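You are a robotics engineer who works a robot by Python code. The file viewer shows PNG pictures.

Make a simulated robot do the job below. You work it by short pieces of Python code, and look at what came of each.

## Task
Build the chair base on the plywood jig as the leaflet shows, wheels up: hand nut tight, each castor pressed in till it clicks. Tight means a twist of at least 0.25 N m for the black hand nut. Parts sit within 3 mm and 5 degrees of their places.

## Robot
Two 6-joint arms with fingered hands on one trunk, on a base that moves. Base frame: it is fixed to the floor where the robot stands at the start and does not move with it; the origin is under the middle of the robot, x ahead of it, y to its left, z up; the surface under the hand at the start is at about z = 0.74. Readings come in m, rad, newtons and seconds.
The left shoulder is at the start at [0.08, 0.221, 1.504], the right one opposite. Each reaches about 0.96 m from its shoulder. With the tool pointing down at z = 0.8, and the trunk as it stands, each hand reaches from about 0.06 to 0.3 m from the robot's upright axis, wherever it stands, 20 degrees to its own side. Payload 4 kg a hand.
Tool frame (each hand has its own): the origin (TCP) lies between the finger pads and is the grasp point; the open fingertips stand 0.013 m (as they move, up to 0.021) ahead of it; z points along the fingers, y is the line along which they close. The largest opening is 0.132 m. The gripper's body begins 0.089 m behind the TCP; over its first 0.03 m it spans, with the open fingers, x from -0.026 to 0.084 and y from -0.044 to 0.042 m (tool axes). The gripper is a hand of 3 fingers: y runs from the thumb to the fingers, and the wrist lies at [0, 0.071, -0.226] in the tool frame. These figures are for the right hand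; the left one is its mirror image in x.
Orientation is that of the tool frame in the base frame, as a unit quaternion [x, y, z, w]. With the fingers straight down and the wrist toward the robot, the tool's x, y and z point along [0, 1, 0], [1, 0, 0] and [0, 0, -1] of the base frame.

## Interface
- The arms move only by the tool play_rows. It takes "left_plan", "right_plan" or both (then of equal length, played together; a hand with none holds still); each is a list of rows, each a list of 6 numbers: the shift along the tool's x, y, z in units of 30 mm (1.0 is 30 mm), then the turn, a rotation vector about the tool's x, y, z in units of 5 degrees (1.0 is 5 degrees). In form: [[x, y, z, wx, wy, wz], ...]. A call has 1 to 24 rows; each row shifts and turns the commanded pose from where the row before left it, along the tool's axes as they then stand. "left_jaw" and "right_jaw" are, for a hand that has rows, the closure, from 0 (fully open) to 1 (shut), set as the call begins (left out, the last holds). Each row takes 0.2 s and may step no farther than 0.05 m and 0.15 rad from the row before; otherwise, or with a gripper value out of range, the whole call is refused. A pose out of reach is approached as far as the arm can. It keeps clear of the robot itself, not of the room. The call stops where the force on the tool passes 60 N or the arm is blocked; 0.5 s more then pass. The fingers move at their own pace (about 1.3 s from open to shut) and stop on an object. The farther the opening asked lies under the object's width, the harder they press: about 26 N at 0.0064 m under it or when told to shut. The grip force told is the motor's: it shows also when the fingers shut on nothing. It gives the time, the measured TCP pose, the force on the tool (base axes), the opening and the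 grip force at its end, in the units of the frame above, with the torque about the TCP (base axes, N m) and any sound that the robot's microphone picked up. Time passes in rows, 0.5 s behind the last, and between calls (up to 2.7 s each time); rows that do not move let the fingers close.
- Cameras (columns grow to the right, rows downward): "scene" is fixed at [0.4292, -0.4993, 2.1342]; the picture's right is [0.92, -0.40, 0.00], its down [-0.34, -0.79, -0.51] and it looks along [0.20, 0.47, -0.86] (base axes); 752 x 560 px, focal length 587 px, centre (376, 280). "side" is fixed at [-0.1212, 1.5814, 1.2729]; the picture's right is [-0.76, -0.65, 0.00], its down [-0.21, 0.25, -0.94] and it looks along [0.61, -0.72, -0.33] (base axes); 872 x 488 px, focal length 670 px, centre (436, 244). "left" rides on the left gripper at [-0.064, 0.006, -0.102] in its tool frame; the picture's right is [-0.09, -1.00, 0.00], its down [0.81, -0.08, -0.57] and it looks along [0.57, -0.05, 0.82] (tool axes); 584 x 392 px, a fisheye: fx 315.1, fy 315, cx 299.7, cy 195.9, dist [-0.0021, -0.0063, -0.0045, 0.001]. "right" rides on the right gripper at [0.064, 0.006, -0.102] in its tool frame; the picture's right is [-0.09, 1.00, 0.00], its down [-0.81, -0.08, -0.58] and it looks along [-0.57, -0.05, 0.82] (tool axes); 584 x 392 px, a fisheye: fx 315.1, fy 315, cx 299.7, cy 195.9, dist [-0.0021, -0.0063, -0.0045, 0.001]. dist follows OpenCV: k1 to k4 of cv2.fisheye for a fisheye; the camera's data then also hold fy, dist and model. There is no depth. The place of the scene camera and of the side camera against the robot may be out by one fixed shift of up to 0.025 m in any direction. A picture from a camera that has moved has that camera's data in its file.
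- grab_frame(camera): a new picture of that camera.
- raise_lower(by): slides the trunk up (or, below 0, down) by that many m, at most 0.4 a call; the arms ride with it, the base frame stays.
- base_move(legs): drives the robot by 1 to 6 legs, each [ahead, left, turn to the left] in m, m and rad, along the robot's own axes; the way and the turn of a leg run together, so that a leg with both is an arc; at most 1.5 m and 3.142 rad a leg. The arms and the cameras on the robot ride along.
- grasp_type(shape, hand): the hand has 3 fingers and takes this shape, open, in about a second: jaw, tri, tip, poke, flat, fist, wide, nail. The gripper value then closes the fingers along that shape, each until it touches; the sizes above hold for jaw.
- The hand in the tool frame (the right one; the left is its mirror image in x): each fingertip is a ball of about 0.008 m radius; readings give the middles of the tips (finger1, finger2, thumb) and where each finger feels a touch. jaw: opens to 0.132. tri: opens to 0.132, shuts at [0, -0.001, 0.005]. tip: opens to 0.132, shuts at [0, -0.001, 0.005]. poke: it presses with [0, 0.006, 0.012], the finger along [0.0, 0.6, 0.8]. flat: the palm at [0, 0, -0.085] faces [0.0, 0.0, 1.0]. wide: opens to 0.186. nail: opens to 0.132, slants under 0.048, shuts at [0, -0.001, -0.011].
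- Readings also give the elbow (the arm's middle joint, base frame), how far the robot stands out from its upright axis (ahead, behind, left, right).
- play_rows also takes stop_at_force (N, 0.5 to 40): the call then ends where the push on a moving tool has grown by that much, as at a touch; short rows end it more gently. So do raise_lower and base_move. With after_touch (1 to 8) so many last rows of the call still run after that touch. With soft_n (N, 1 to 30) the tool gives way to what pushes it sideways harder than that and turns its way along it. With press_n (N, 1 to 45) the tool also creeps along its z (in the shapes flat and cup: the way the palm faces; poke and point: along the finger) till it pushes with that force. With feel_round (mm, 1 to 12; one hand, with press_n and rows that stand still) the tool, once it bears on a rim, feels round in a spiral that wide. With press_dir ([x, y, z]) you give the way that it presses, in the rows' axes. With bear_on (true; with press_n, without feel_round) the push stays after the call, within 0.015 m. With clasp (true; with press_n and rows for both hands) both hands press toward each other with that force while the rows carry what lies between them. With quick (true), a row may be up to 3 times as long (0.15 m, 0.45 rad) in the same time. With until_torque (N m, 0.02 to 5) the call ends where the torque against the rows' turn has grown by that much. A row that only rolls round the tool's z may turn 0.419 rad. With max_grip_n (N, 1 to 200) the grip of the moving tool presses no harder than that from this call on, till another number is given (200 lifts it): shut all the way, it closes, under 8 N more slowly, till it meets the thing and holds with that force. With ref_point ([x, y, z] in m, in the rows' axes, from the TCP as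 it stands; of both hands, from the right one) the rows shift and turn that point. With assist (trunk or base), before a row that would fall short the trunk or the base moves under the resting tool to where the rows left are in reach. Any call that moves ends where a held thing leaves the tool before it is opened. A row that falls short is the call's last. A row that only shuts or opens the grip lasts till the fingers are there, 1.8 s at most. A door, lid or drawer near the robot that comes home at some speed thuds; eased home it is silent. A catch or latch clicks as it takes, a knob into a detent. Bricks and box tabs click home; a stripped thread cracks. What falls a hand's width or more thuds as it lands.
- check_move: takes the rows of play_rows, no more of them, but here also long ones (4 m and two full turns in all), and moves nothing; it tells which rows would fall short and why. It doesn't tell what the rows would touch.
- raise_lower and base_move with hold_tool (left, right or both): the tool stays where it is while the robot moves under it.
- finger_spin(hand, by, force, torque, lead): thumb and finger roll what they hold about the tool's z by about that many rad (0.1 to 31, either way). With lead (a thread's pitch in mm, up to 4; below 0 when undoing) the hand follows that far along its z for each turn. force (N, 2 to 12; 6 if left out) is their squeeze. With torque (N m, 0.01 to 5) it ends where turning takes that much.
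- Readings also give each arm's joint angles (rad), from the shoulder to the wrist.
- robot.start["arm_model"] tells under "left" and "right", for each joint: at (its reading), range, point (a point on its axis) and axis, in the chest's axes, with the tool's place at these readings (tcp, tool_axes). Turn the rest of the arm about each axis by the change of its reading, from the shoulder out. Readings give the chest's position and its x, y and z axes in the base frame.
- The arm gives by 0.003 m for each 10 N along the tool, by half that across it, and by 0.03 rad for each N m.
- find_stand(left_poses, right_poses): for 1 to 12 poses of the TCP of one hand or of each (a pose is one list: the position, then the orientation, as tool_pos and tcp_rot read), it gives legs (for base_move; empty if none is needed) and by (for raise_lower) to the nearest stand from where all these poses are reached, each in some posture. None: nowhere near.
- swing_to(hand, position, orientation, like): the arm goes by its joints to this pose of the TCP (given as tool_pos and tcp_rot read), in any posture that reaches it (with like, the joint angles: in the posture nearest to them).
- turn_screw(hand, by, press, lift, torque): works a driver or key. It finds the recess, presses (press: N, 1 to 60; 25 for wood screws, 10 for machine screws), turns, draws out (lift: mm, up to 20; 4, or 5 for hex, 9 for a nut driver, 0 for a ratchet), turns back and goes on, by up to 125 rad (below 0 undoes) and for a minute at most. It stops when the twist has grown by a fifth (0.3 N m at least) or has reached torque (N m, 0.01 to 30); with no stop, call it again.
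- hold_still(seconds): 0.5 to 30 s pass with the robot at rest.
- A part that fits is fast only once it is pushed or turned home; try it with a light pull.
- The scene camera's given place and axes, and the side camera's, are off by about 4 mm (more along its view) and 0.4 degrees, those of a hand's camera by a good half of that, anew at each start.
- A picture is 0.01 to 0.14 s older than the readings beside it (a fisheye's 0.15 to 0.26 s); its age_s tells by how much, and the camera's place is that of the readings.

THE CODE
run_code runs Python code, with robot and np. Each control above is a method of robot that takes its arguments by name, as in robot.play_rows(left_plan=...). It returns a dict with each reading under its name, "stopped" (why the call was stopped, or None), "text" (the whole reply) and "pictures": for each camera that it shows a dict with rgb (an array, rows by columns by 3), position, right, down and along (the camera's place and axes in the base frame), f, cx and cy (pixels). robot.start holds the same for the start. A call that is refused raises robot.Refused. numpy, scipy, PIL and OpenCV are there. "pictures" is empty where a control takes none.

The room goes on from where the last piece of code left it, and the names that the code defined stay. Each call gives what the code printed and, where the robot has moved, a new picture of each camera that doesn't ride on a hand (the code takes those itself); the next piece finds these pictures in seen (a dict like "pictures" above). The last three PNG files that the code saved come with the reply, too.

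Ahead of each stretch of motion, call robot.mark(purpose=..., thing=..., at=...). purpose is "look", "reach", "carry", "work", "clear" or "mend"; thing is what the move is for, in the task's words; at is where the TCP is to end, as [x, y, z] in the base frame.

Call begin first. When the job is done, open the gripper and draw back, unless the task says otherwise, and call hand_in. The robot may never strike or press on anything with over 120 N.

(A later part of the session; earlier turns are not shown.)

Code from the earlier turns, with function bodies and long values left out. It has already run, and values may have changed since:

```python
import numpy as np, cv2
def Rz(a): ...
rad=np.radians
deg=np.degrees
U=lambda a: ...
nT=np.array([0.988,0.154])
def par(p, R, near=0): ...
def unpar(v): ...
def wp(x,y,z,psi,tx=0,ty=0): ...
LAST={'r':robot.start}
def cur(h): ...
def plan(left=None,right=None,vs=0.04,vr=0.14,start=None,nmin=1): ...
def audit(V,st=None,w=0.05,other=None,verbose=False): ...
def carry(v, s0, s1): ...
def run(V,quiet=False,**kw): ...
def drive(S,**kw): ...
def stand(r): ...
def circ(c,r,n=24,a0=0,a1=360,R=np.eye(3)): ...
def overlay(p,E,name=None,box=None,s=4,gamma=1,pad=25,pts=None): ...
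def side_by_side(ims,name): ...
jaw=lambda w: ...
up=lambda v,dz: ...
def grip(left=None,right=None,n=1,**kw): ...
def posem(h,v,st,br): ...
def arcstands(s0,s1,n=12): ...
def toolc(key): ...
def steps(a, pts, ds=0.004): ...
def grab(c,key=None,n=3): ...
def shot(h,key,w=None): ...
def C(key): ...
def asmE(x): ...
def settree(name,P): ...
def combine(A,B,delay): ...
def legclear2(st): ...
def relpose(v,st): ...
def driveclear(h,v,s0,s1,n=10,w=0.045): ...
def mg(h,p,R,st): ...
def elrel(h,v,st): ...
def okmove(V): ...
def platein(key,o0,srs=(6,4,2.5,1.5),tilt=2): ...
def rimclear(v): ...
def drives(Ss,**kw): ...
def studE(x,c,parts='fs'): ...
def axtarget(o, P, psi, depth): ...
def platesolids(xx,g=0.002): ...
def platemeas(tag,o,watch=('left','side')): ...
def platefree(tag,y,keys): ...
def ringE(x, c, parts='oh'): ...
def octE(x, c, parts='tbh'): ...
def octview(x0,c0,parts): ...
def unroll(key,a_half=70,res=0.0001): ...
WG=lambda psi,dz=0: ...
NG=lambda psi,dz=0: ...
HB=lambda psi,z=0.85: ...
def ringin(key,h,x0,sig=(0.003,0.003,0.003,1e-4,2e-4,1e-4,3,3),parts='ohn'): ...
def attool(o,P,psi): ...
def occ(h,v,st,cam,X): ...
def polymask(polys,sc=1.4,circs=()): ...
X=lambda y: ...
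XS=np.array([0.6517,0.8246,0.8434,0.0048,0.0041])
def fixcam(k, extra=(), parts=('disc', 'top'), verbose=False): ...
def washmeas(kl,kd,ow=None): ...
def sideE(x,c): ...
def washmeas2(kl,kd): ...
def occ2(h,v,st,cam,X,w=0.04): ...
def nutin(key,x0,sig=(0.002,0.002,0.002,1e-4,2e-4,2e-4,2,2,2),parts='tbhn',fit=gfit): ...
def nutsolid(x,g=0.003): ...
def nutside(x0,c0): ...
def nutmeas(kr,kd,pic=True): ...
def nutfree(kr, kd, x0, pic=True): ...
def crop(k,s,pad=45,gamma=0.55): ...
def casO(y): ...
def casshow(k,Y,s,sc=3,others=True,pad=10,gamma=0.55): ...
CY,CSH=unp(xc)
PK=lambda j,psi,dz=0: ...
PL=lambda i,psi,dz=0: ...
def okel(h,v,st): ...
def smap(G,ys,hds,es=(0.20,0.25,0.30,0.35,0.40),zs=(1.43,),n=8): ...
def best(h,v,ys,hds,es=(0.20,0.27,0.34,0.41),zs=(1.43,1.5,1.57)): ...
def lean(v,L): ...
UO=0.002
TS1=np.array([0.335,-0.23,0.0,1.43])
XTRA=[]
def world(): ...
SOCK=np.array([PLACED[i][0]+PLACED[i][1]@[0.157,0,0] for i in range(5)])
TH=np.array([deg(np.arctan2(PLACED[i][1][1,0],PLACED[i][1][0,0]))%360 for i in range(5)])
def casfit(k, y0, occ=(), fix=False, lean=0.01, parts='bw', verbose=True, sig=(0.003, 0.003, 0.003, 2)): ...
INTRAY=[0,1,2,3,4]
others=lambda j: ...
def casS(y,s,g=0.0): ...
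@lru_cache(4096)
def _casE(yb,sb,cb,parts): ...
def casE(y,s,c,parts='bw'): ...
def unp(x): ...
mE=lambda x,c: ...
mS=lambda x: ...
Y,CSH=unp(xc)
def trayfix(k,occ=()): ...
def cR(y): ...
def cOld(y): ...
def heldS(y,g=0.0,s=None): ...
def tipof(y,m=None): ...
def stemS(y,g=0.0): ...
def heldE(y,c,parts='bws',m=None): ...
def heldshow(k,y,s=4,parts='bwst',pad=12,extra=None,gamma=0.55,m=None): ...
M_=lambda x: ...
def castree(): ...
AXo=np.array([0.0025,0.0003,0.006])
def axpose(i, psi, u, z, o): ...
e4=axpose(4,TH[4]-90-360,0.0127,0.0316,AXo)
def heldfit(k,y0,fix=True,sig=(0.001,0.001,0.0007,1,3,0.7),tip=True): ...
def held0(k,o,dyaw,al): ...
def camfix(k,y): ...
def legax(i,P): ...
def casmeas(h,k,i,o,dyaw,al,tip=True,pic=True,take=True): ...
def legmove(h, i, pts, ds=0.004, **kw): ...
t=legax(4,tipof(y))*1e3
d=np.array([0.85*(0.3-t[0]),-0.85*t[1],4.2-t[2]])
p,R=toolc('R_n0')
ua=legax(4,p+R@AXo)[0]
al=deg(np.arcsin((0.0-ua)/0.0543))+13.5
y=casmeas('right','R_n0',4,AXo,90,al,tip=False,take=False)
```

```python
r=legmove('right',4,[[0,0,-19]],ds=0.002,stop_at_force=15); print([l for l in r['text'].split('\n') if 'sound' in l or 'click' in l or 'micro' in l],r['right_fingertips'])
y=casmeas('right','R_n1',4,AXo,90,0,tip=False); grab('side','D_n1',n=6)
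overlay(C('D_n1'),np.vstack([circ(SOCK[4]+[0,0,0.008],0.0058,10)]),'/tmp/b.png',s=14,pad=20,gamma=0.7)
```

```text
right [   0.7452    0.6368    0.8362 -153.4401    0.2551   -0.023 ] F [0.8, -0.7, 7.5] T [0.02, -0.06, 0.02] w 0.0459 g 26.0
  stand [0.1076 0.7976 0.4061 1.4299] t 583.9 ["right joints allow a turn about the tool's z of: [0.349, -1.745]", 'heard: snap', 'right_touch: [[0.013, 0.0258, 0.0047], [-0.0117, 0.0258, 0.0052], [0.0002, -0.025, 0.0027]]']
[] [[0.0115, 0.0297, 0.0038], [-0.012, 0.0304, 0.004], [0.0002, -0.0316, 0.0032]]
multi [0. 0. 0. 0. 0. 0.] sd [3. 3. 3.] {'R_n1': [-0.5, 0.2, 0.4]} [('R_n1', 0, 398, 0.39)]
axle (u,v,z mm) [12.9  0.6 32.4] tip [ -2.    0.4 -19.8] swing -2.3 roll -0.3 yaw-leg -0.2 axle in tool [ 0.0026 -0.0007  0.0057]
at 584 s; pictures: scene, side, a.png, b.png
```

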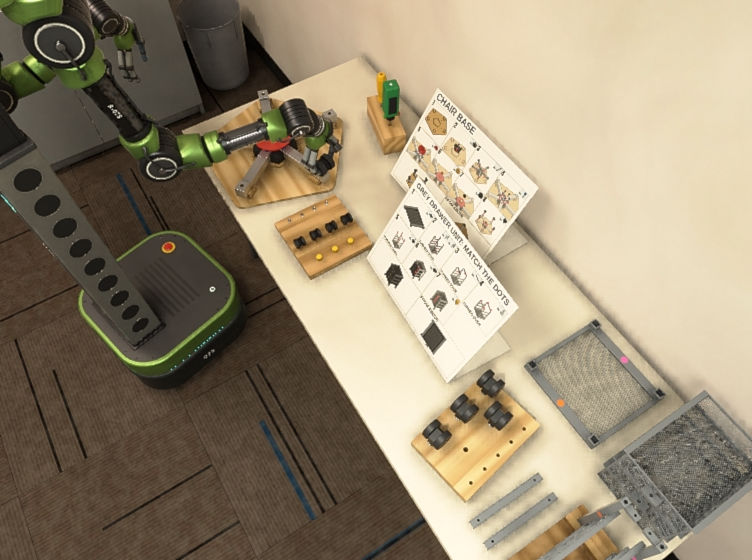

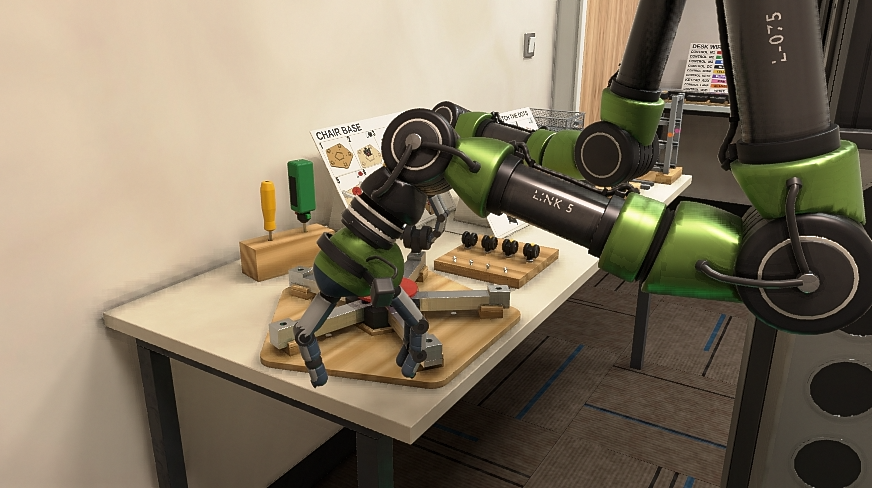

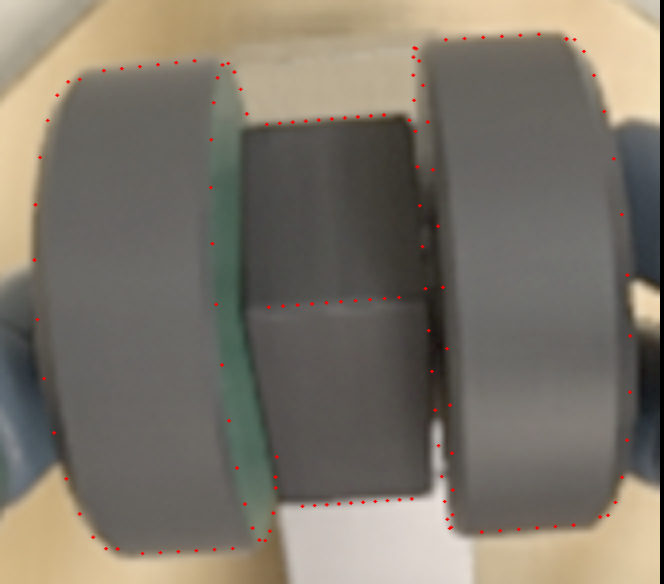

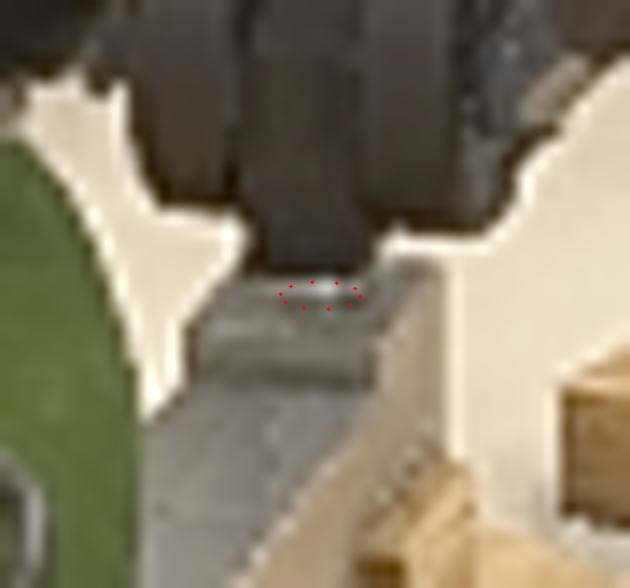

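```python
a0=cur('right')
r=legmove('right',4,[[0,0,7.0]],ds=0.0015); print('mean',r.get('right_mean force'),'rose %.1f mm'%((cur('right')[2]-a0[2])*1e3))
y=casmeas('right','R_n2',4,AXo,90,-1,tip=False); grab('side','D_n2',n=6)
side_by_side([overlay(C(k),np.vstack([circ(SOCK[4]+[0,0,0.008],0.0058,10)]),None,s=14,pad=20,gamma=0.7) for k in ('D_n1','D_n2')],'/tmp/b.png')
```

```text
right [   0.7458    0.6379    0.8389 -153.4401   -0.0372    0.1577] F [0.9, -1.2, -6.4] T [0.05, -0.09, 0.0] w 0.0459 g 25.9
  stand [0.1087 0.7978 0.4062 1.4309] t 585.2 ["right joints allow a turn about the tool's z of: [0.349, -1.571]", 'right_touch: [[0.0122, 0.025, 0.0048], [-0.0116, 0.0247, 0.0055], [-0.0002, -0.0252, 0.0028]]']
mean None rose 2.7 mm
multi [0. 0. 0. 0. 0. 0.] sd [3. 3. 3.] {'R_n2': [-1.5, -0.9, -2.1]} [('R_n2', 0, 402, 0.37)]
axle (u,v,z mm) [12.5  0.3 31.3] tip [ -2.    0.5 -21.1] swing -1.9 roll 0.2 yaw-leg 0.0 axle in tool [ 0.0026 -0.0006  0.0061]
at 585 s; pictures: scene, side, a.png, b.png
```

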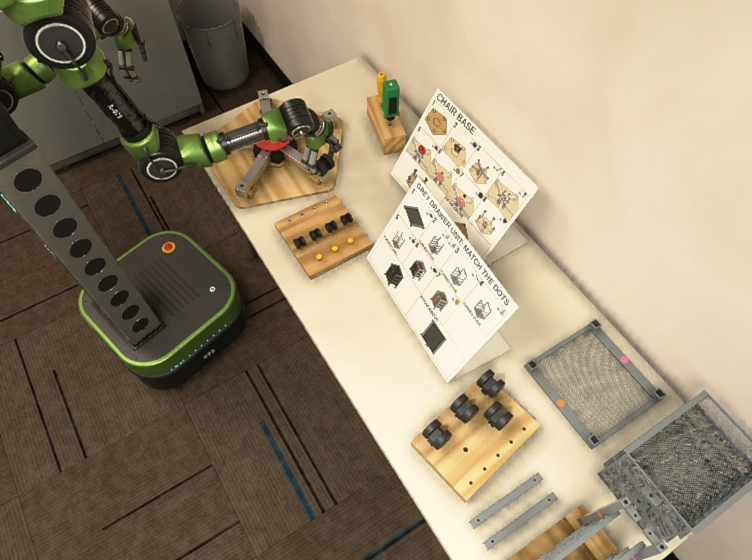

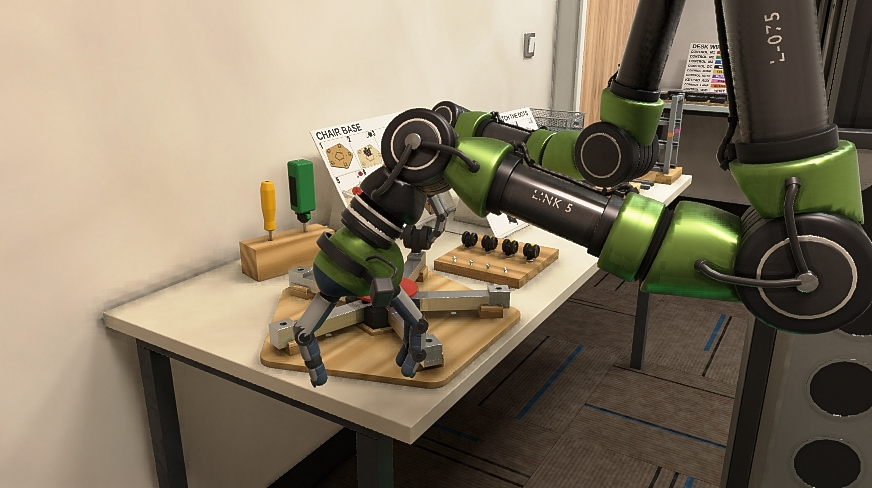

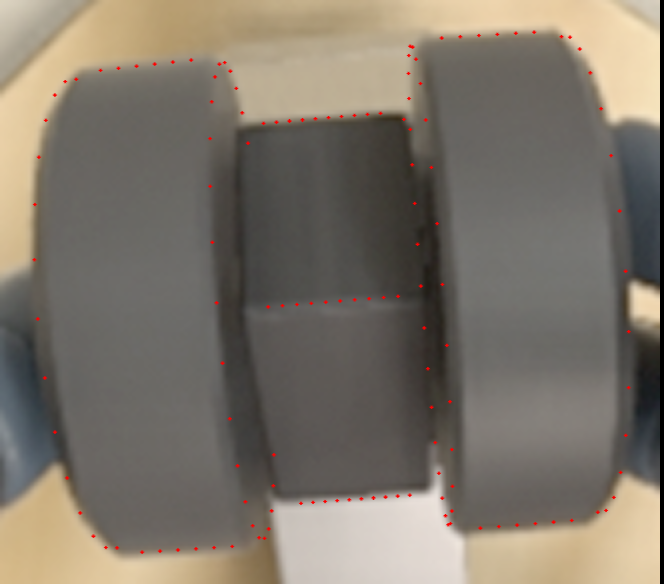

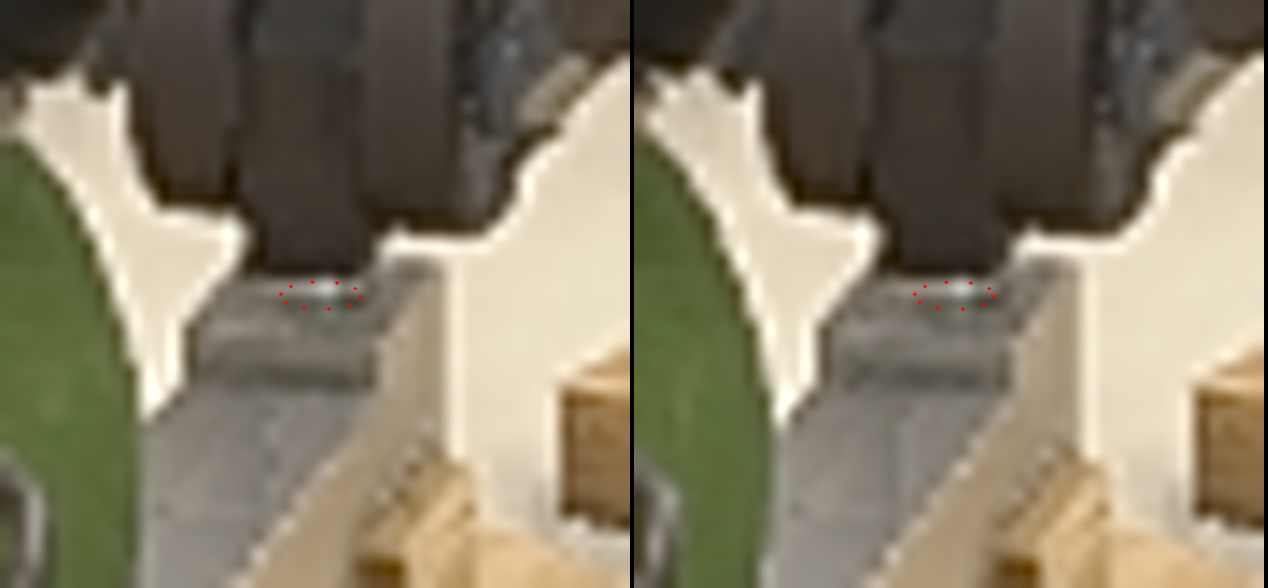

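```python
st=stand(LAST['r']); sh=np.r_[st[:2],0]+Rz(st[2])@[0.079,0.221,0]
for rr,z in ((0.29,0.905),(0.36,0.905),(0.42,0.905)):
    o=[]
    for rel in (-150,-120,-90,-70,-50,-30,0,30,50,70,90,109):
        az=deg(st[2])
        for L in range(0,50,2):
            v=wp(*(sh[:2]+rr*U(az)),z,az+rel,*(L*U(az)))
            if mg('left',*unpar(v),st)>0.2: break
        o.append(L)
    print(rr,z,o)
print('tray 2'); rs=smap([('left',PK(1,109),1),('left',PK(1,109,0.07),1),('right',PK(4,-71),-1),('right',PK(4,-71,0.07),-1)],np.arange(-0.3,-0.1,0.05),np.arange(-0.2,0.21,0.1),es=(0.22,0.26,0.30),n=5)
for j in (0,1,2): print(j,[round(posem(h,PK(j,109,dz),TS1,1),2) for h in ('left','right') for dz in (0,0.07)])
```

```text
0.29 0.905 [0, 0, 14, 28, 36, 40, 42, 40, 36, 28, 14, 0]
0.36 0.905 [0, 0, 14, 28, 36, 42, 44, 42, 36, 28, 14, 0]
0.42 0.905 [0, 0, 12, 26, 36, 42, 46, 42, 36, 26, 12, 0]
tray 2
   0.44 0.26 [ 0.343 -0.3   -0.1    1.43 ] [0.61 0.44 0.46 0.44]
   0.44 0.22 [ 0.384 -0.3   -0.2    1.43 ] [0.6  0.44 0.5  0.44]
   0.42 0.22 [ 0.384 -0.3   -0.1    1.43 ] [0.62 0.45 0.57 0.42]
   0.42 0.26 [ 0.343 -0.3    0.     1.43 ] [0.62 0.46 0.53 0.42]
   0.41 0.3 [ 0.303 -0.3    0.1    1.43 ] [0.64 0.48 0.49 0.41]
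0 [np.float64(0.78), np.float64(0.65), np.float64(0.05), np.float64(-0.11)]
1 [np.float64(0.73), np.float64(0.56), np.float64(0.17), np.float64(0.01)]
2 [np.float64(0.7), np.float64(0.54), np.float64(0.27), np.float64(0.17)]
at 585 s; pictures: none, as the robot has not moved
```

```python
print('tray 3a'); rs=smap([('left',PK(2,109),1),('left',PK(2,109,0.07),1),('right',PK(1,109),1),('right',PK(1,109,0.07),1)],np.arange(-0.25,0.1,0.05),np.arange(-0.3,0.51,0.1),es=(0.22,0.26,0.30,0.34),n=4)
print('tray 3b'); rs=smap([('left',PK(1,109),1),('left',PK(1,109,0.07),1),('right',PK(2,109),1),('right',PK(2,109,0.07),1)],np.arange(-0.25,0.1,0.05),np.arange(-0.3,0.51,0.1),es=(0.22,0.26,0.30,0.34),n=4)
def switch(h,a,b,st,Lmax=44,n=15,via=None,half=110):
    # waypoints from a to b, the heading passing the arm's own direction with the fingers leaning outward
    sg=1 if h=='left' else -1; sh=np.r_[st[:2],0]+Rz(st[2])@[0.079,sg*0.221,0]; W=[]
    for t in np.linspace(0,1,n+1)[1:]:
        s=t*t*(3-2*t); v=a+(b-a)*t; v[:3]=a[:3]+(b-a)[:3]*s if via is None else (1-s)**2*a[:3]+2*s*(1-s)*np.array(via)+s*s*b[:3]
        az=deg(np.arctan2(v[1]-sh[1],v[0]-sh[0])); rel=v[3]-az; L=Lmax*np.cos(np.pi/2*min(abs(rel)/half,1))
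        if t<1: v[4:]=L*min(1,t*n/2.5,(1-t)*n/2.5)*U(az)
        W.append(v)
    return W
TS2=np.array([0.335,-0.25,0.0,1.43]); st=stand(LAST['r'])
tL=relpose(wp(0.375,0.19,0.905,112),st); tR=relpose(wp(0.40,-0.075,0.905,-85),st); a=cur('right'); b=cur('left'); print(b,tL,tR)
VL=plan(left=switch('left',b,tL,st),vr=0.145)['left']
VR=plan(right=[up(a,0.045),wp(0.66,0.70,0.91,-128),tR],vs=0.03,nmin=20)['right']; print(len(VL),len(VR))
V=combine(('right',VR),('left',VL),0); audit(V,w=0.066); print(okmove(V))
for h,v in (('right',tR),('left',tL)): print(h,driveclear(h,v,st,TS2,n=30,w=0.066),elrel(h,v,st),carry(v,st,TS2).round(3))
print('legs',min(legclear2(s) for s in arcstands(st,TS2,30)),'edge',min(0.553-nT@s[:2] for s in arcstands(st,TS2,30)))
print(np.array([elrel('left',v,st)[0] for v in VL[::3]]))
```

```text
tray 3a
   0.4 0.3 [ 0.248  0.05  -0.3    1.43 ] [0.4  0.56 0.53 0.42]
   0.38 0.34 [ 0.216 -0.    -0.3    1.43 ] [0.39 0.55 0.38 0.43]
   0.37 0.26 [ 0.289  0.05  -0.3    1.43 ] [0.52 0.53 0.53 0.37]
   0.36 0.3 [ 0.256 -0.    -0.3    1.43 ] [0.51 0.65 0.52 0.36]
tray 3b
   0.39 0.26 [ 0.289  0.05  -0.1    1.43 ] [0.49 0.4  0.52 0.39]
   0.38 0.3 [ 0.248  0.05  -0.1    1.43 ] [0.42 0.47 0.38 0.46]
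   0.37 0.26 [ 0.289  0.05  -0.2    1.43 ] [0.45 0.37 0.45 0.42]
   0.37 0.26 [ 0.297 -0.    -0.2    1.43 ] [0.51 0.42 0.43 0.37]
[   0.3492    1.1625    0.9073 -121.7964   -0.2831   -0.1576] [  0.3781   1.1205   0.905  135.2731   0.       0.    ] [  0.5058   0.887    0.905  -61.7269   0.       0.    ]
37 21
right: 36 rows, joint margin 0.25 (row 20, joint 4), max step 0.07, clear 0.162 holder (row 0), end q [-0.23 -0.1   2.03  0.7  -1.76  1.91]
left: 36 rows, joint margin 0.12 (row 30, joint 4), max step 0.17, clear 0.598 holder (row 36), end q [ 0.13 -0.27  2.18  0.68 -1.67  1.98]
   arm gap 0.139 (row 34)
(True, 'every row is in reach')
right (np.float64(0.06853499204712542), 'castors') (array([ 0.081, -0.221,  1.046]), array([-0.23, -0.1 ,  2.03,  0.7 , -1.76,  1.91])) [  0.735  -0.325   0.904 -85.      0.      0.   ]
left (np.float64(0.09407296530279358), 'castors') (array([0.016, 0.213, 1.051]), array([ 0.13, -0.27,  2.18,  0.68, -1.67,  1.98])) [  0.71   -0.06    0.904 112.      0.      0.   ]
legs 0.0740756091149483 edge 0.23265333600171062
[[-0.027  0.231  1.061]
 [-0.01   0.235  1.057]
 [ 0.013  0.235  1.052]
 [-0.01   0.244  1.057]
 [-0.033  0.252  1.064]
 [-0.056  0.252  1.072]
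 [-0.074  0.239  1.079]
 [-0.074  0.217  1.078]
 [-0.057  0.202  1.072]
 [-0.033  0.199  1.064]
 [ 0.002  0.207  1.054]
 [ 0.029  0.214  1.049]
 [ 0.016  0.213  1.051]]
at 585 s; pictures: scene, side
```

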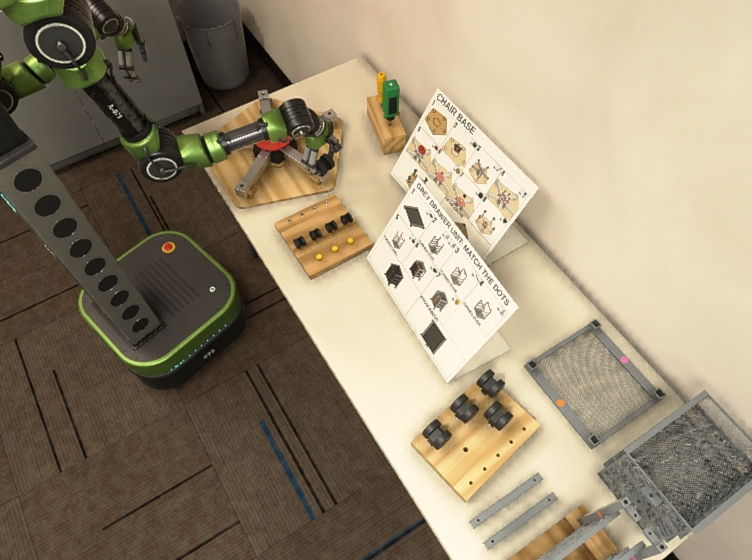

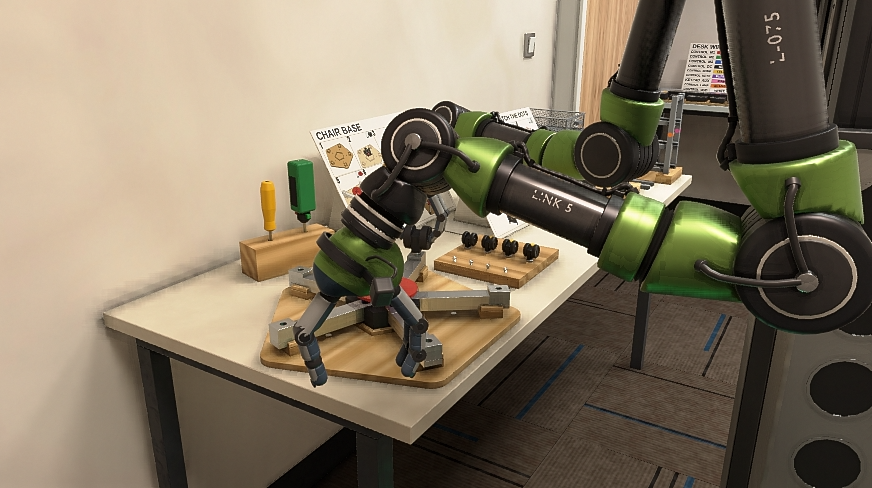

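```python
def okall(V):
    n=len(next(iter(V.values())))-1; ix=np.unique(np.linspace(0,n,min(n,24)+1).round().astype(int)); return okmove({h:v[ix] for h,v in V.items()})
print(okall(V))
if okall(V)[0]:
    robot.mark(purpose='clear',thing='castor',at=[float(x) for x in tR[:3]])
    r=grip(right=jaw(0.066),n=1); a=cur('right')
    VR=plan(right=[up(a,0.045),wp(0.66,0.70,0.91,-128),tR],vs=0.03,nmin=22)['right']; V=combine(('right',VR),('left',VL),0)
    r=run(V,left_jaw=jaw(0.064))
    if not r['stopped']:
        g=PK(4,-71); robot.mark(purpose='reach',thing='castor',at=[float(x) for x in g[:3]])
        r=drive(TS2); shot('right','R_n3'); shot('left','L_n3'); grab('side','D_n3',n=6); grab('scene','C_n3',n=6)
        side_by_side([overlay(C('D_n3'),None,None,box=(380,215,460,290),s=9,gamma=0.7),overlay(C('C_n3'),None,None,box=(285,140,355,205),s=10,gamma=0.7)],'/tmp/a.png')
```

```text
(True, 'every row is in reach')
right [   0.7463    0.6382    0.8373 -153.4401   -0.0974    0.0602] F [0.4, -0.4, 0.0] T [0.02, 0.03, 0.01] w 0.0646 g 0.0
  stand [0.1078 0.7974 0.4062 1.431 ] t 587.1 ["right joints allow a turn about the tool's z of: [0.349, -1.571]"]
  tips [[0.0119, 0.041, 0.0051], [-0.012, 0.0415, 0.0044], [-0.0003, -0.0407, 0.003]]
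right [  0.503    0.8869   0.9071 -61.9831  -0.028   -0.3614] F [0.2, -0.9, -1.4] T [0.0, -0.02, -0.01] w 0.0647 g 0.1
left [  0.3772   1.1217   0.904  135.0282   0.1678   0.1936] F [-0.2, 0.3, 0.2] T [0.01, 0.01, -0.02] w 0.0646 g 0.1
  stand [0.1078 0.7983 0.4061 1.4312] t 595.4 ["left joints allow a turn about the tool's z of: [0.524, -0.873]", "right joints allow a turn about the tool's z of: [1.047, -0.349]"]
left [  0.6984  -0.0718   0.9051 109.8102   0.1326  -0.0932] F [-0.7, 0.3, 0.3] T [-0.03, -0.01, 0.0] w 0.0646 g 0.1
right [  0.7127  -0.3388   0.9077 -87.0213  -0.1086  -0.232 ] F [0.9, -0.1, 0.0] T [0.04, -0.01, 0.02] w 0.0647 g 0.1
  stand [ 0.3158 -0.2493 -0.0337  1.4319] t 601.2 []
at 601 s; pictures: scene, side, a.png
```

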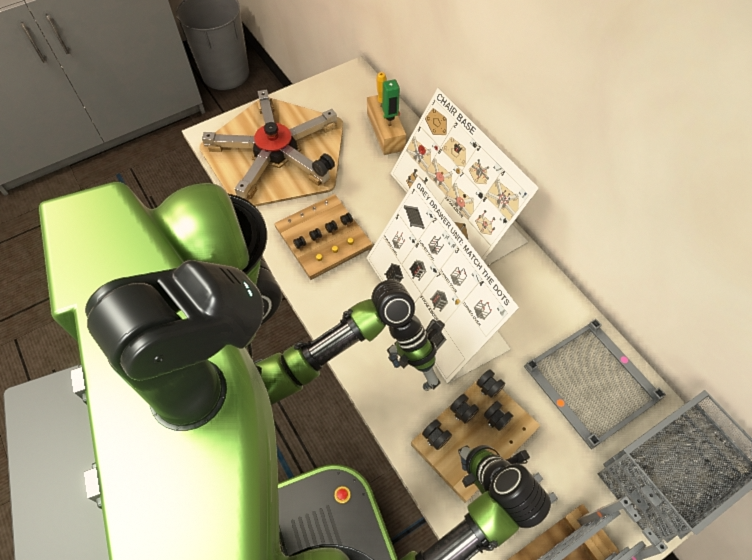

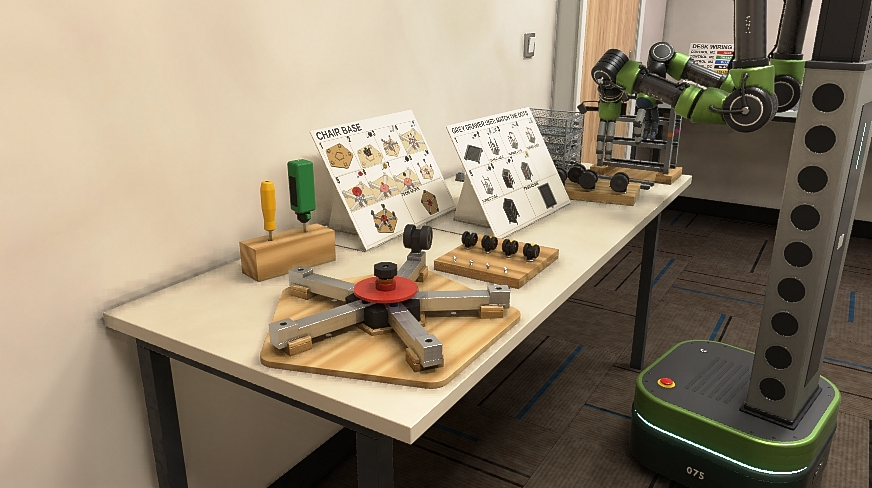

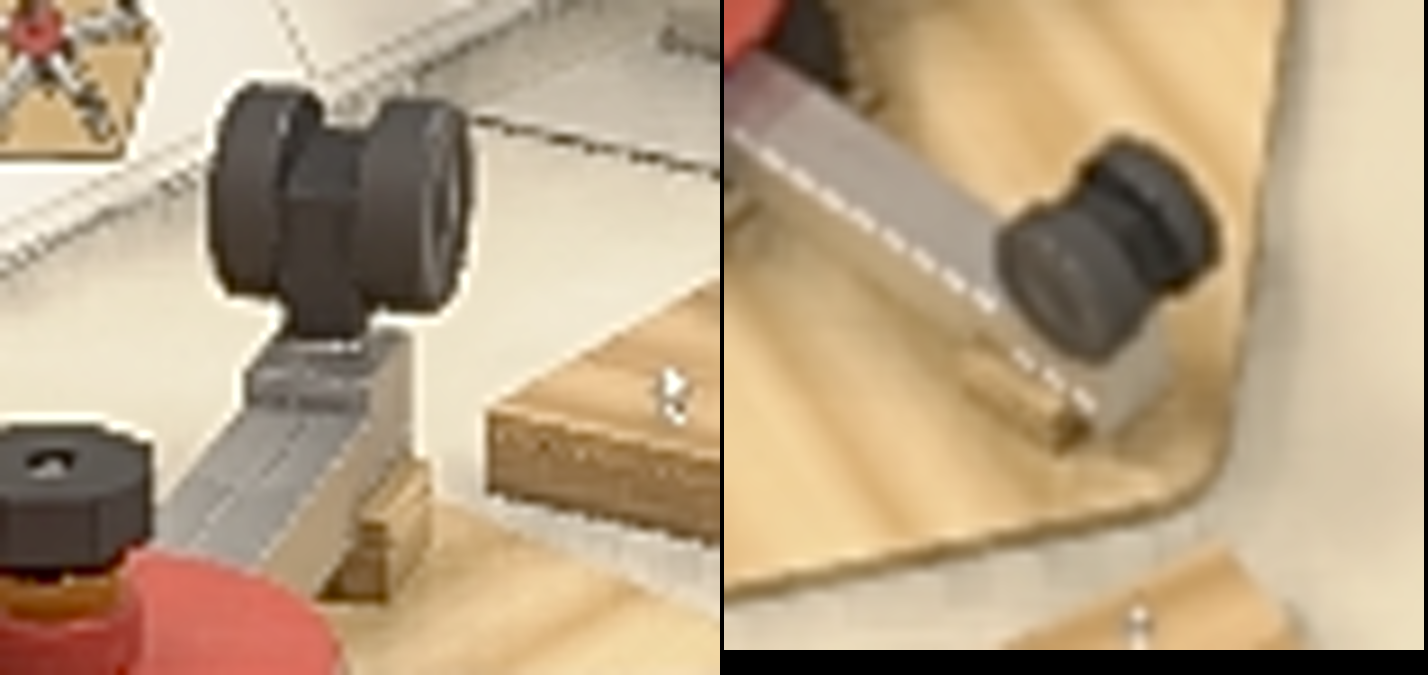

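```python
SET={4:np.r_[SOCK[4,:2]+0.0127*U(TH[4]),SOCK[4,2]+0.008+0.0316,TH[4],0,0]}
def settrees():
    P=[]
    for y in SET.values(): P+=[y[:3]+cR(y)@[rr*np.cos(t),yy,rr*np.sin(t)] for t in np.linspace(0,2*np.pi,24,endpoint=False) for yy in (-0.024,-0.01,0.01,0.024) for rr in (0.0245,0.012)]
    P+=[np.r_[XS[:2]+0.022*U(t),0.846] for t in range(0,360,30)]
    settree('set',np.array(P)); XTRA[:]=sum([heldS(y,0.002)+stemS(y,0.001)[1:] for y in SET.values()],[])
settrees()
def above(h,j,psi,key):
    shot(h,key); y=casfit(key,CY[j],others(j),verbose=False); a=cur(h); p,R=toolc(key)
    g=wp(*(y[:2]+UO*U(y[3])),y[2]-0.0005,psi+(y[3]-19)); d=g-par(p,R,near=a[3]); d[4:]=0
    print('castor seen - model',((y[:3]-CY[j,:3])*1e3).round(1),'yaw',y[3].round(1),'to go',d.round(4))
    side_by_side([casshow(key,[y],CSH,sc=3,pad=70)],'/tmp/a.png'); return y,d
g=PK(4,-71,0.04); V=plan(right=[wp(0.825,-0.235,0.89,-74),g],vs=0.03); audit(V,w=0.064); ok=okmove(V); print(ok)
if ok[0]: r=run(V); y,d=above('right',4,-71,'R_n4')
```

```text
right: 9 rows, joint margin 0.24 (row 0, joint 4), max step 0.14, clear 0.016 castors (row 9), end q [-0.42  0.4   1.21  0.7  -1.57  1.64]
   arm gap 0.091 (row 5)
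(True, 'every row is in reach')
right [  0.8529  -0.2076   0.8465 -71.      -0.1883  -0.2639] F [-0.3, -0.7, -0.3] T [-0.01, 0.0, 0.0] w 0.0647 g 0.1
  stand [ 0.3179 -0.2486 -0.0337  1.4304] t 603.4 ["right joints allow a turn about the tool's z of: [1.222, -1.047]"]
castor seen - model [ 2.2 -0.  -2.3] yaw 19.1 to go [ 0.0022 -0.0009 -0.0418  0.1053  0.      0.    ]
at 603 s; pictures: scene, side, a.png
```

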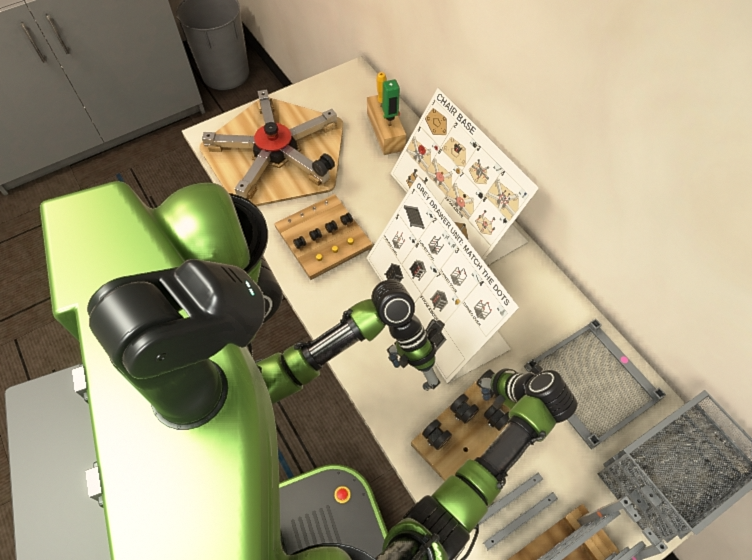

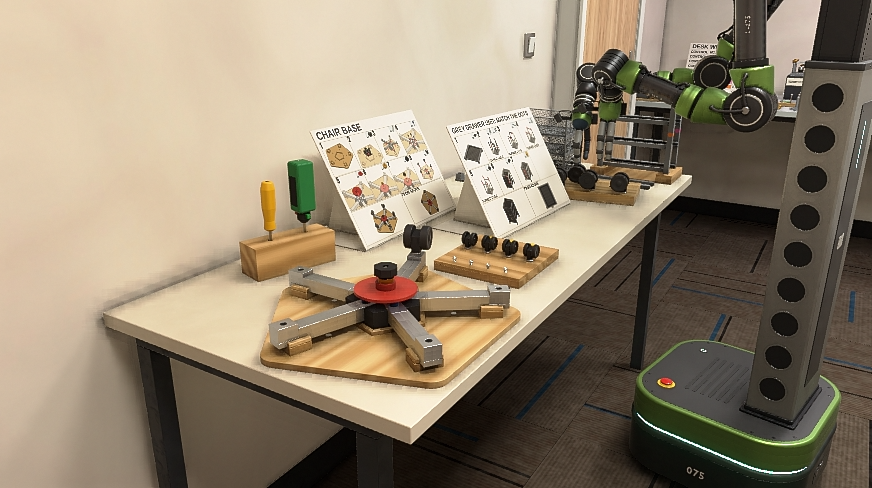

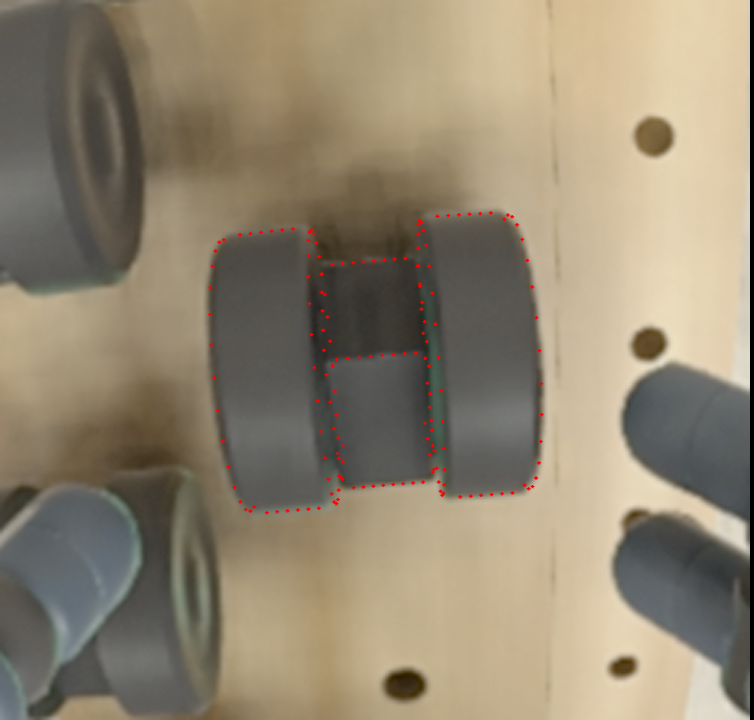

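```python
HELD={}
def take(h,j,y,d,key,slot):
    a=cur(h); d=d.copy(); d[:2]*=0.8; d[2]+=0.001; assert np.hypot(*d[:2])<0.006 and -0.05<d[2]<-0.03
    r=run(plan(**{h:[a+d*[1,1,0.35,1,0,0],a+d]},vs=0.012)); shot(h,key)
    y=casfit(key,y,others(j),verbose=False); p,R=toolc(key); o=R.T@(casO(y)[0]+casO(y)[1]@[CSH[1],0,CSH[2]]-p); print('axle in tool before shutting',o.round(4))
    if r['stopped'] or abs(o[1])>0.003 or abs(o[0])>0.007 or abs(o[2]-0.007)>0.005: print('NOT SHUT'); return None
    r=grip(**{h:1.0},n=1,max_grip_n=200); shot(h,key+'g'); y=casfit(key+'g',y,others(j),lean=2,verbose=False); p,R=toolc(key+'g')
    o=R.T@(casO(y)[0]+casO(y)[1]@[CSH[1],0,CSH[2]]-p); dy=(y[3]-cur(h)[3]+180)%360-180; print('axle in tool',o.round(4),'yaw-psi',round(dy,1),'lean',y[4:].round(1))
    robot.mark(purpose='carry',thing='castor',at=[float(x) for x in PL(slot,0)[:3]])
    a=cur(h); r=run({h:steps(a,[up(a,0.03)],0.005)},stop_at_force=7)
    INTRAY.remove(j); castree(); HELD[h]=(o,dy); return r
r=take('right',4,y,d,'R_n5',3)
if r is not None:
    a=cur('right'); tR=wp(0.72,-0.355,0.925,-75); g=PK(0,109,0.04)
    VR=plan(right=[up(a,0.04),wp(0.80,-0.29,0.92,-73),tR],vs=0.03)['right']; VL=plan(left=[wp(0.704,-0.17,0.885,109),g],vs=0.025)['left']
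    V=combine(('right',VR),('left',VL),len(VR)-len(VL)+2); audit(V,w=0.06); print(okmove(V),len(VR),len(VL))
```

```text
right [  0.8544  -0.2088   0.8062 -71.      -0.0752  -0.245 ] F [-0.3, -0.6, -0.4] T [0.01, 0.02, 0.02] w 0.0647 g 0.1
  stand [ 0.3177 -0.2487 -0.0337  1.4304] t 605.3 ["right joints allow a turn about the tool's z of: [1.222, -1.571]"]
axle in tool before shutting [0.0018 0.0003 0.0055]
right [  0.8538  -0.2081   0.8066 -71.      -0.0752  -0.245 ] F [0.6, 0.2, -0.5] T [0.0, 0.0, -0.03] w 0.0456 g 25.3
  stand [ 0.3179 -0.2487 -0.0337  1.4304] t 607.4 ["right joints allow a turn about the tool's z of: [1.222, -1.571]", 'right_touch: [[0.0118, 0.0248, 0.0053], [-0.0119, 0.0258, 0.0053], [-0.0004, -0.0247, 0.0026]]']
  tips [[0.0126, 0.0311, 0.0054], [-0.0116, 0.0297, 0.0056], [-0.0004, -0.0296, 0.0034]]
axle in tool [0.0014 0.0002 0.0054] yaw-psi 90.1 lean [-0.2 -0.5]
right [  0.8535  -0.2091   0.8369 -71.      -0.0752  -0.245 ] F [-0.1, 1.4, -0.9] T [-0.02, 0.0, 0.01] w 0.0456 g 26.3
  stand [ 0.3178 -0.2488 -0.0337  1.4304] t 609.3 ["right joints allow a turn about the tool's z of: [1.222, -1.222]", 'right_touch: [[0.0119, 0.0248, 0.0057], [-0.0119, 0.0247, 0.0052], [-0.0003, -0.0249, 0.0028]]']
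right: 13 rows, joint margin 0.04 (row 11, joint 4), max step 0.11, clear 0.020 castors (row 0), end q [-0.17 -0.04  2.03  0.76 -1.96  1.76]
left: 13 rows, joint margin 0.33 (row 0, joint 4), max step 0.08, clear 0.014 castors (row 13), end q [-0.29 -0.24  1.99  0.55 -1.32  2.21]
   arm gap 0.052 (row 13)
(True, 'every row is in reach') 12 9
at 609 s; pictures: scene, side
```

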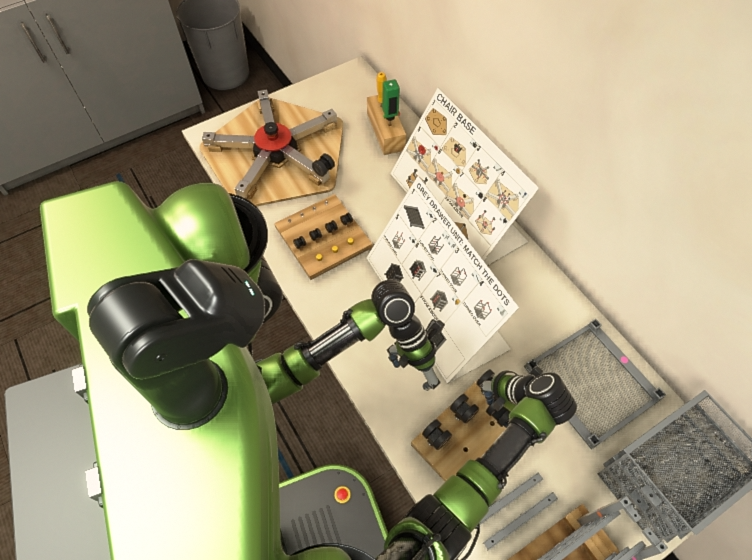

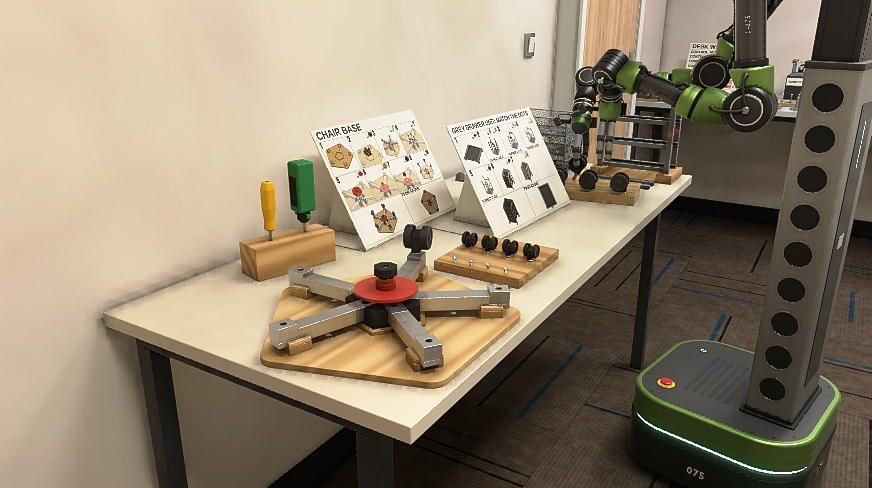

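```python
tR=wp(0.725,-0.36,0.92,-72,*(11*U(20)))
VR=plan(right=[up(a,0.04),wp(0.80,-0.29,0.917,-72,*(5*U(20))),tR],vs=0.03)['right']
V=combine(('right',VR),('left',VL),len(VR)-len(VL)+1); audit(V,w=0.06); ok=okmove(V); print(ok)
if ok[0]:
    robot.mark(purpose='reach',thing='castor',at=[float(x) for x in PK(0,109)[:3]])
    r=run(V); y,d=above('left',0,109,'L_n6')
```

```text
right: 12 rows, joint margin 0.15 (row 11, joint 4), max step 0.13, clear 0.020 castors (row 0), end q [-0.13 -0.14  2.1   0.76 -1.86  1.55]
left: 12 rows, joint margin 0.33 (row 0, joint 4), max step 0.08, clear 0.014 castors (row 12), end q [-0.29 -0.24  1.99  0.55 -1.32  2.21]
   arm gap 0.060 (row 12)
(True, 'every row is in reach')
right [  0.7253  -0.3604   0.9195 -71.965   10.485    4.2202] F [-0.5, -0.2, -0.7] T [-0.01, 0.01, -0.01] w 0.0456 g 26.2
left [  0.7046  -0.1948   0.8466 109.339   -0.0192   0.1129] F [0.1, 0.2, 0.1] T [0.02, -0.01, 0.01] w 0.0646 g 0.0
  stand [ 0.3151 -0.2502 -0.0337  1.4306] t 613.1 ["left joints allow a turn about the tool's z of: [1.047, -0.524]", "right joints allow a turn about the tool's z of: [1.396, -0.175]", 'right_touch: [[0.0127, 0.0253, 0.0049], [-0.0123, 0.025, 0.005], [0.0001, -0.0248, 0.0027]]']
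castor seen - model [-0.3 -1.   0.9] yaw 19.2 to go [ 0.0001  0.0007 -0.0382 -0.239   0.      0.    ]
at 613 s; pictures: scene, side, a.png
```

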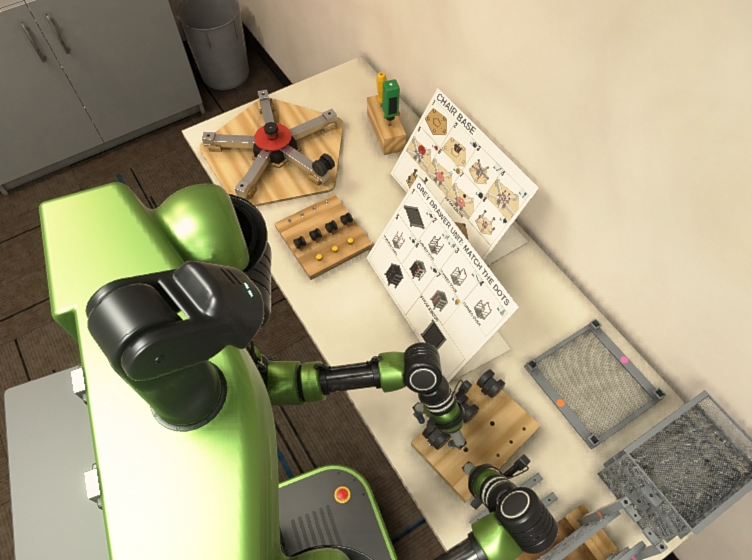

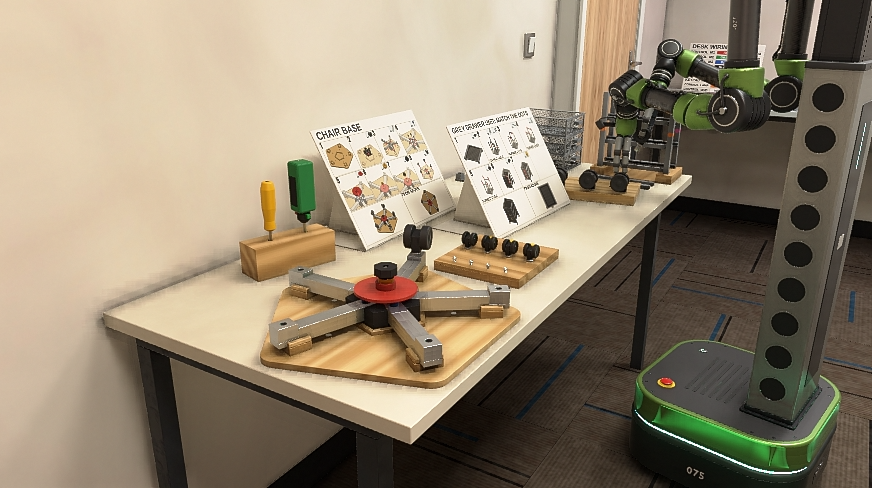

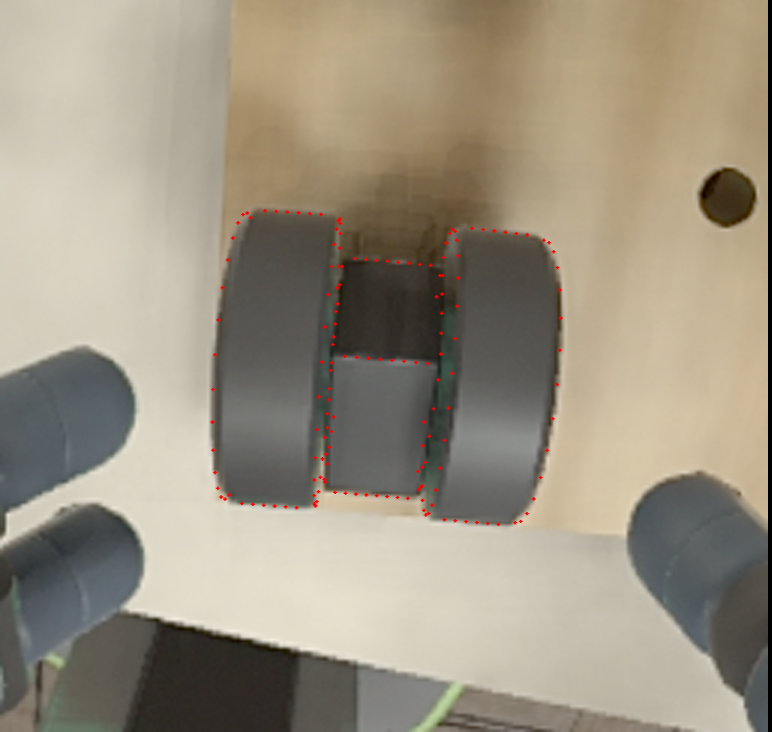

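```python
r=take('left',0,y,d,'L_n7',0)
oL,oR=HELD['left'][0],HELD['right'][0]
GL=[axpose(0,TH[0]+90,-0.0145,0.064,oL),axpose(0,TH[0]+90,0.0127,0.0316,oL)]; GR=[axpose(3,TH[3]-90,-0.0145,0.064,oR),axpose(3,TH[3]-90,0.0127,0.0316,oR)]
GL1=[axpose(1,TH[1]+90,-0.0145,0.064,oL),axpose(1,TH[1]+90,0.0127,0.0316,oL)]
print('0+3'); rs=smap([('left',v,1) for v in GL]+[('right',v,1) for v in GR],np.arange(0.5,0.85,0.05),np.arange(-0.6,0.3,0.1),es=(0.2,0.24,0.28,0.32,0.36,0.4),n=10)
print('1+3'); rs=smap([('left',v,1) for v in GL1]+[('right',v,1) for v in GR],np.arange(0.5,0.85,0.05),np.arange(-0.3,0.3,0.1),es=(0.2,0.24,0.28,0.32,0.36,0.4),n=6)
```

```text
left [  0.7059  -0.1909   0.8097 108.8869  -0.1319   0.0943] F [0.6, -0.2, -0.3] T [-0.01, 0.02, -0.02] w 0.0646 g 0.1
  stand [ 0.315  -0.2502 -0.0337  1.4306] t 614.6 ["left joints allow a turn about the tool's z of: [1.222, -0.524]"]
axle in tool before shutting [-0.0002 -0.0013  0.0094]
left [  0.7059  -0.191    0.8092 108.8869  -0.1319   0.0943] F [-0.6, 0.5, 0.3] T [-0.01, 0.01, 0.03] w 0.0456 g 25.7
  stand [ 0.3152 -0.2502 -0.0337  1.4306] t 616.1 ["left joints allow a turn about the tool's z of: [1.222, -0.524]", 'left_touch: [[-0.0109, 0.0247, 0.0055], [0.0126, 0.0255, 0.0053], [-0.0005, -0.024, 0.0028]]']
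  tips [[-0.0122, 0.0318, 0.0043], [0.0116, 0.0312, 0.0055], [-0.0001, -0.0299, 0.0022]]
axle in tool [-0.0005 -0.0002  0.0084] yaw-psi -90.4 lean [-0.   1.8]
left [  0.7052  -0.1909   0.8393 108.8869  -0.1319   0.0943] F [-0.4, 0.6, -0.2] T [0.02, -0.01, -0.03] w 0.0454 g 25.9
  stand [ 0.3152 -0.2502 -0.0337  1.4306] t 618.1 ["left joints allow a turn about the tool's z of: [1.047, -0.524]", 'left_touch: [[-0.0125, 0.025, 0.0058], [0.012, 0.0251, 0.0051], [-0.0005, -0.0247, 0.0026]]']
0+3
   0.42 0.32 [ 0.119  0.75  -0.5    1.43 ] [0.42 0.47 0.44 0.51]
   0.39 0.32 [ 0.119  0.75  -0.6    1.43 ] [0.39 0.49 0.48 0.54]
   0.38 0.36 [ 0.086  0.7   -0.6    1.43 ] [0.38 0.38 0.49 0.55]
   0.37 0.36 [ 0.078  0.75  -0.6    1.43 ] [0.44 0.37 0.53 0.59]
   0.36 0.32 [ 0.127  0.7   -0.4    1.43 ] [0.4  0.44 0.36 0.42]
   0.36 0.32 [ 0.127  0.7   -0.5    1.43 ] [0.36 0.47 0.4  0.46]
   0.34 0.36 [ 0.071  0.8   -0.6    1.43 ] [0.51 0.34 0.58 0.65]
   0.32 0.36 [ 0.086  0.7   -0.5    1.43 ] [0.42 0.32 0.46 0.51]
   0.32 0.36 [ 0.094  0.65  -0.6    1.43 ] [0.32 0.37 0.47 0.51]
   0.32 0.32 [ 0.135  0.65  -0.4    1.43 ] [0.34 0.44 0.32 0.38]
1+3
   0.42 0.4 [ 0.054  0.65  -0.3    1.43 ] [0.47 0.56 0.42 0.46]
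   0.41 0.4 [ 0.069  0.55  -0.3    1.43 ] [0.68 0.61 0.41 0.44]
   0.4 0.4 [ 0.061  0.6   -0.3    1.43 ] [0.58 0.67 0.4  0.44]
   0.38 0.4 [ 0.054  0.65  -0.2    1.43 ] [0.43 0.53 0.38 0.43]
   0.38 0.36 [ 0.086  0.7   -0.3    1.43 ] [0.38 0.47 0.39 0.45]
   0.38 0.4 [ 0.077  0.5   -0.2    1.43 ] [0.64 0.52 0.38 0.41]
at 618 s; pictures: scene, side
```

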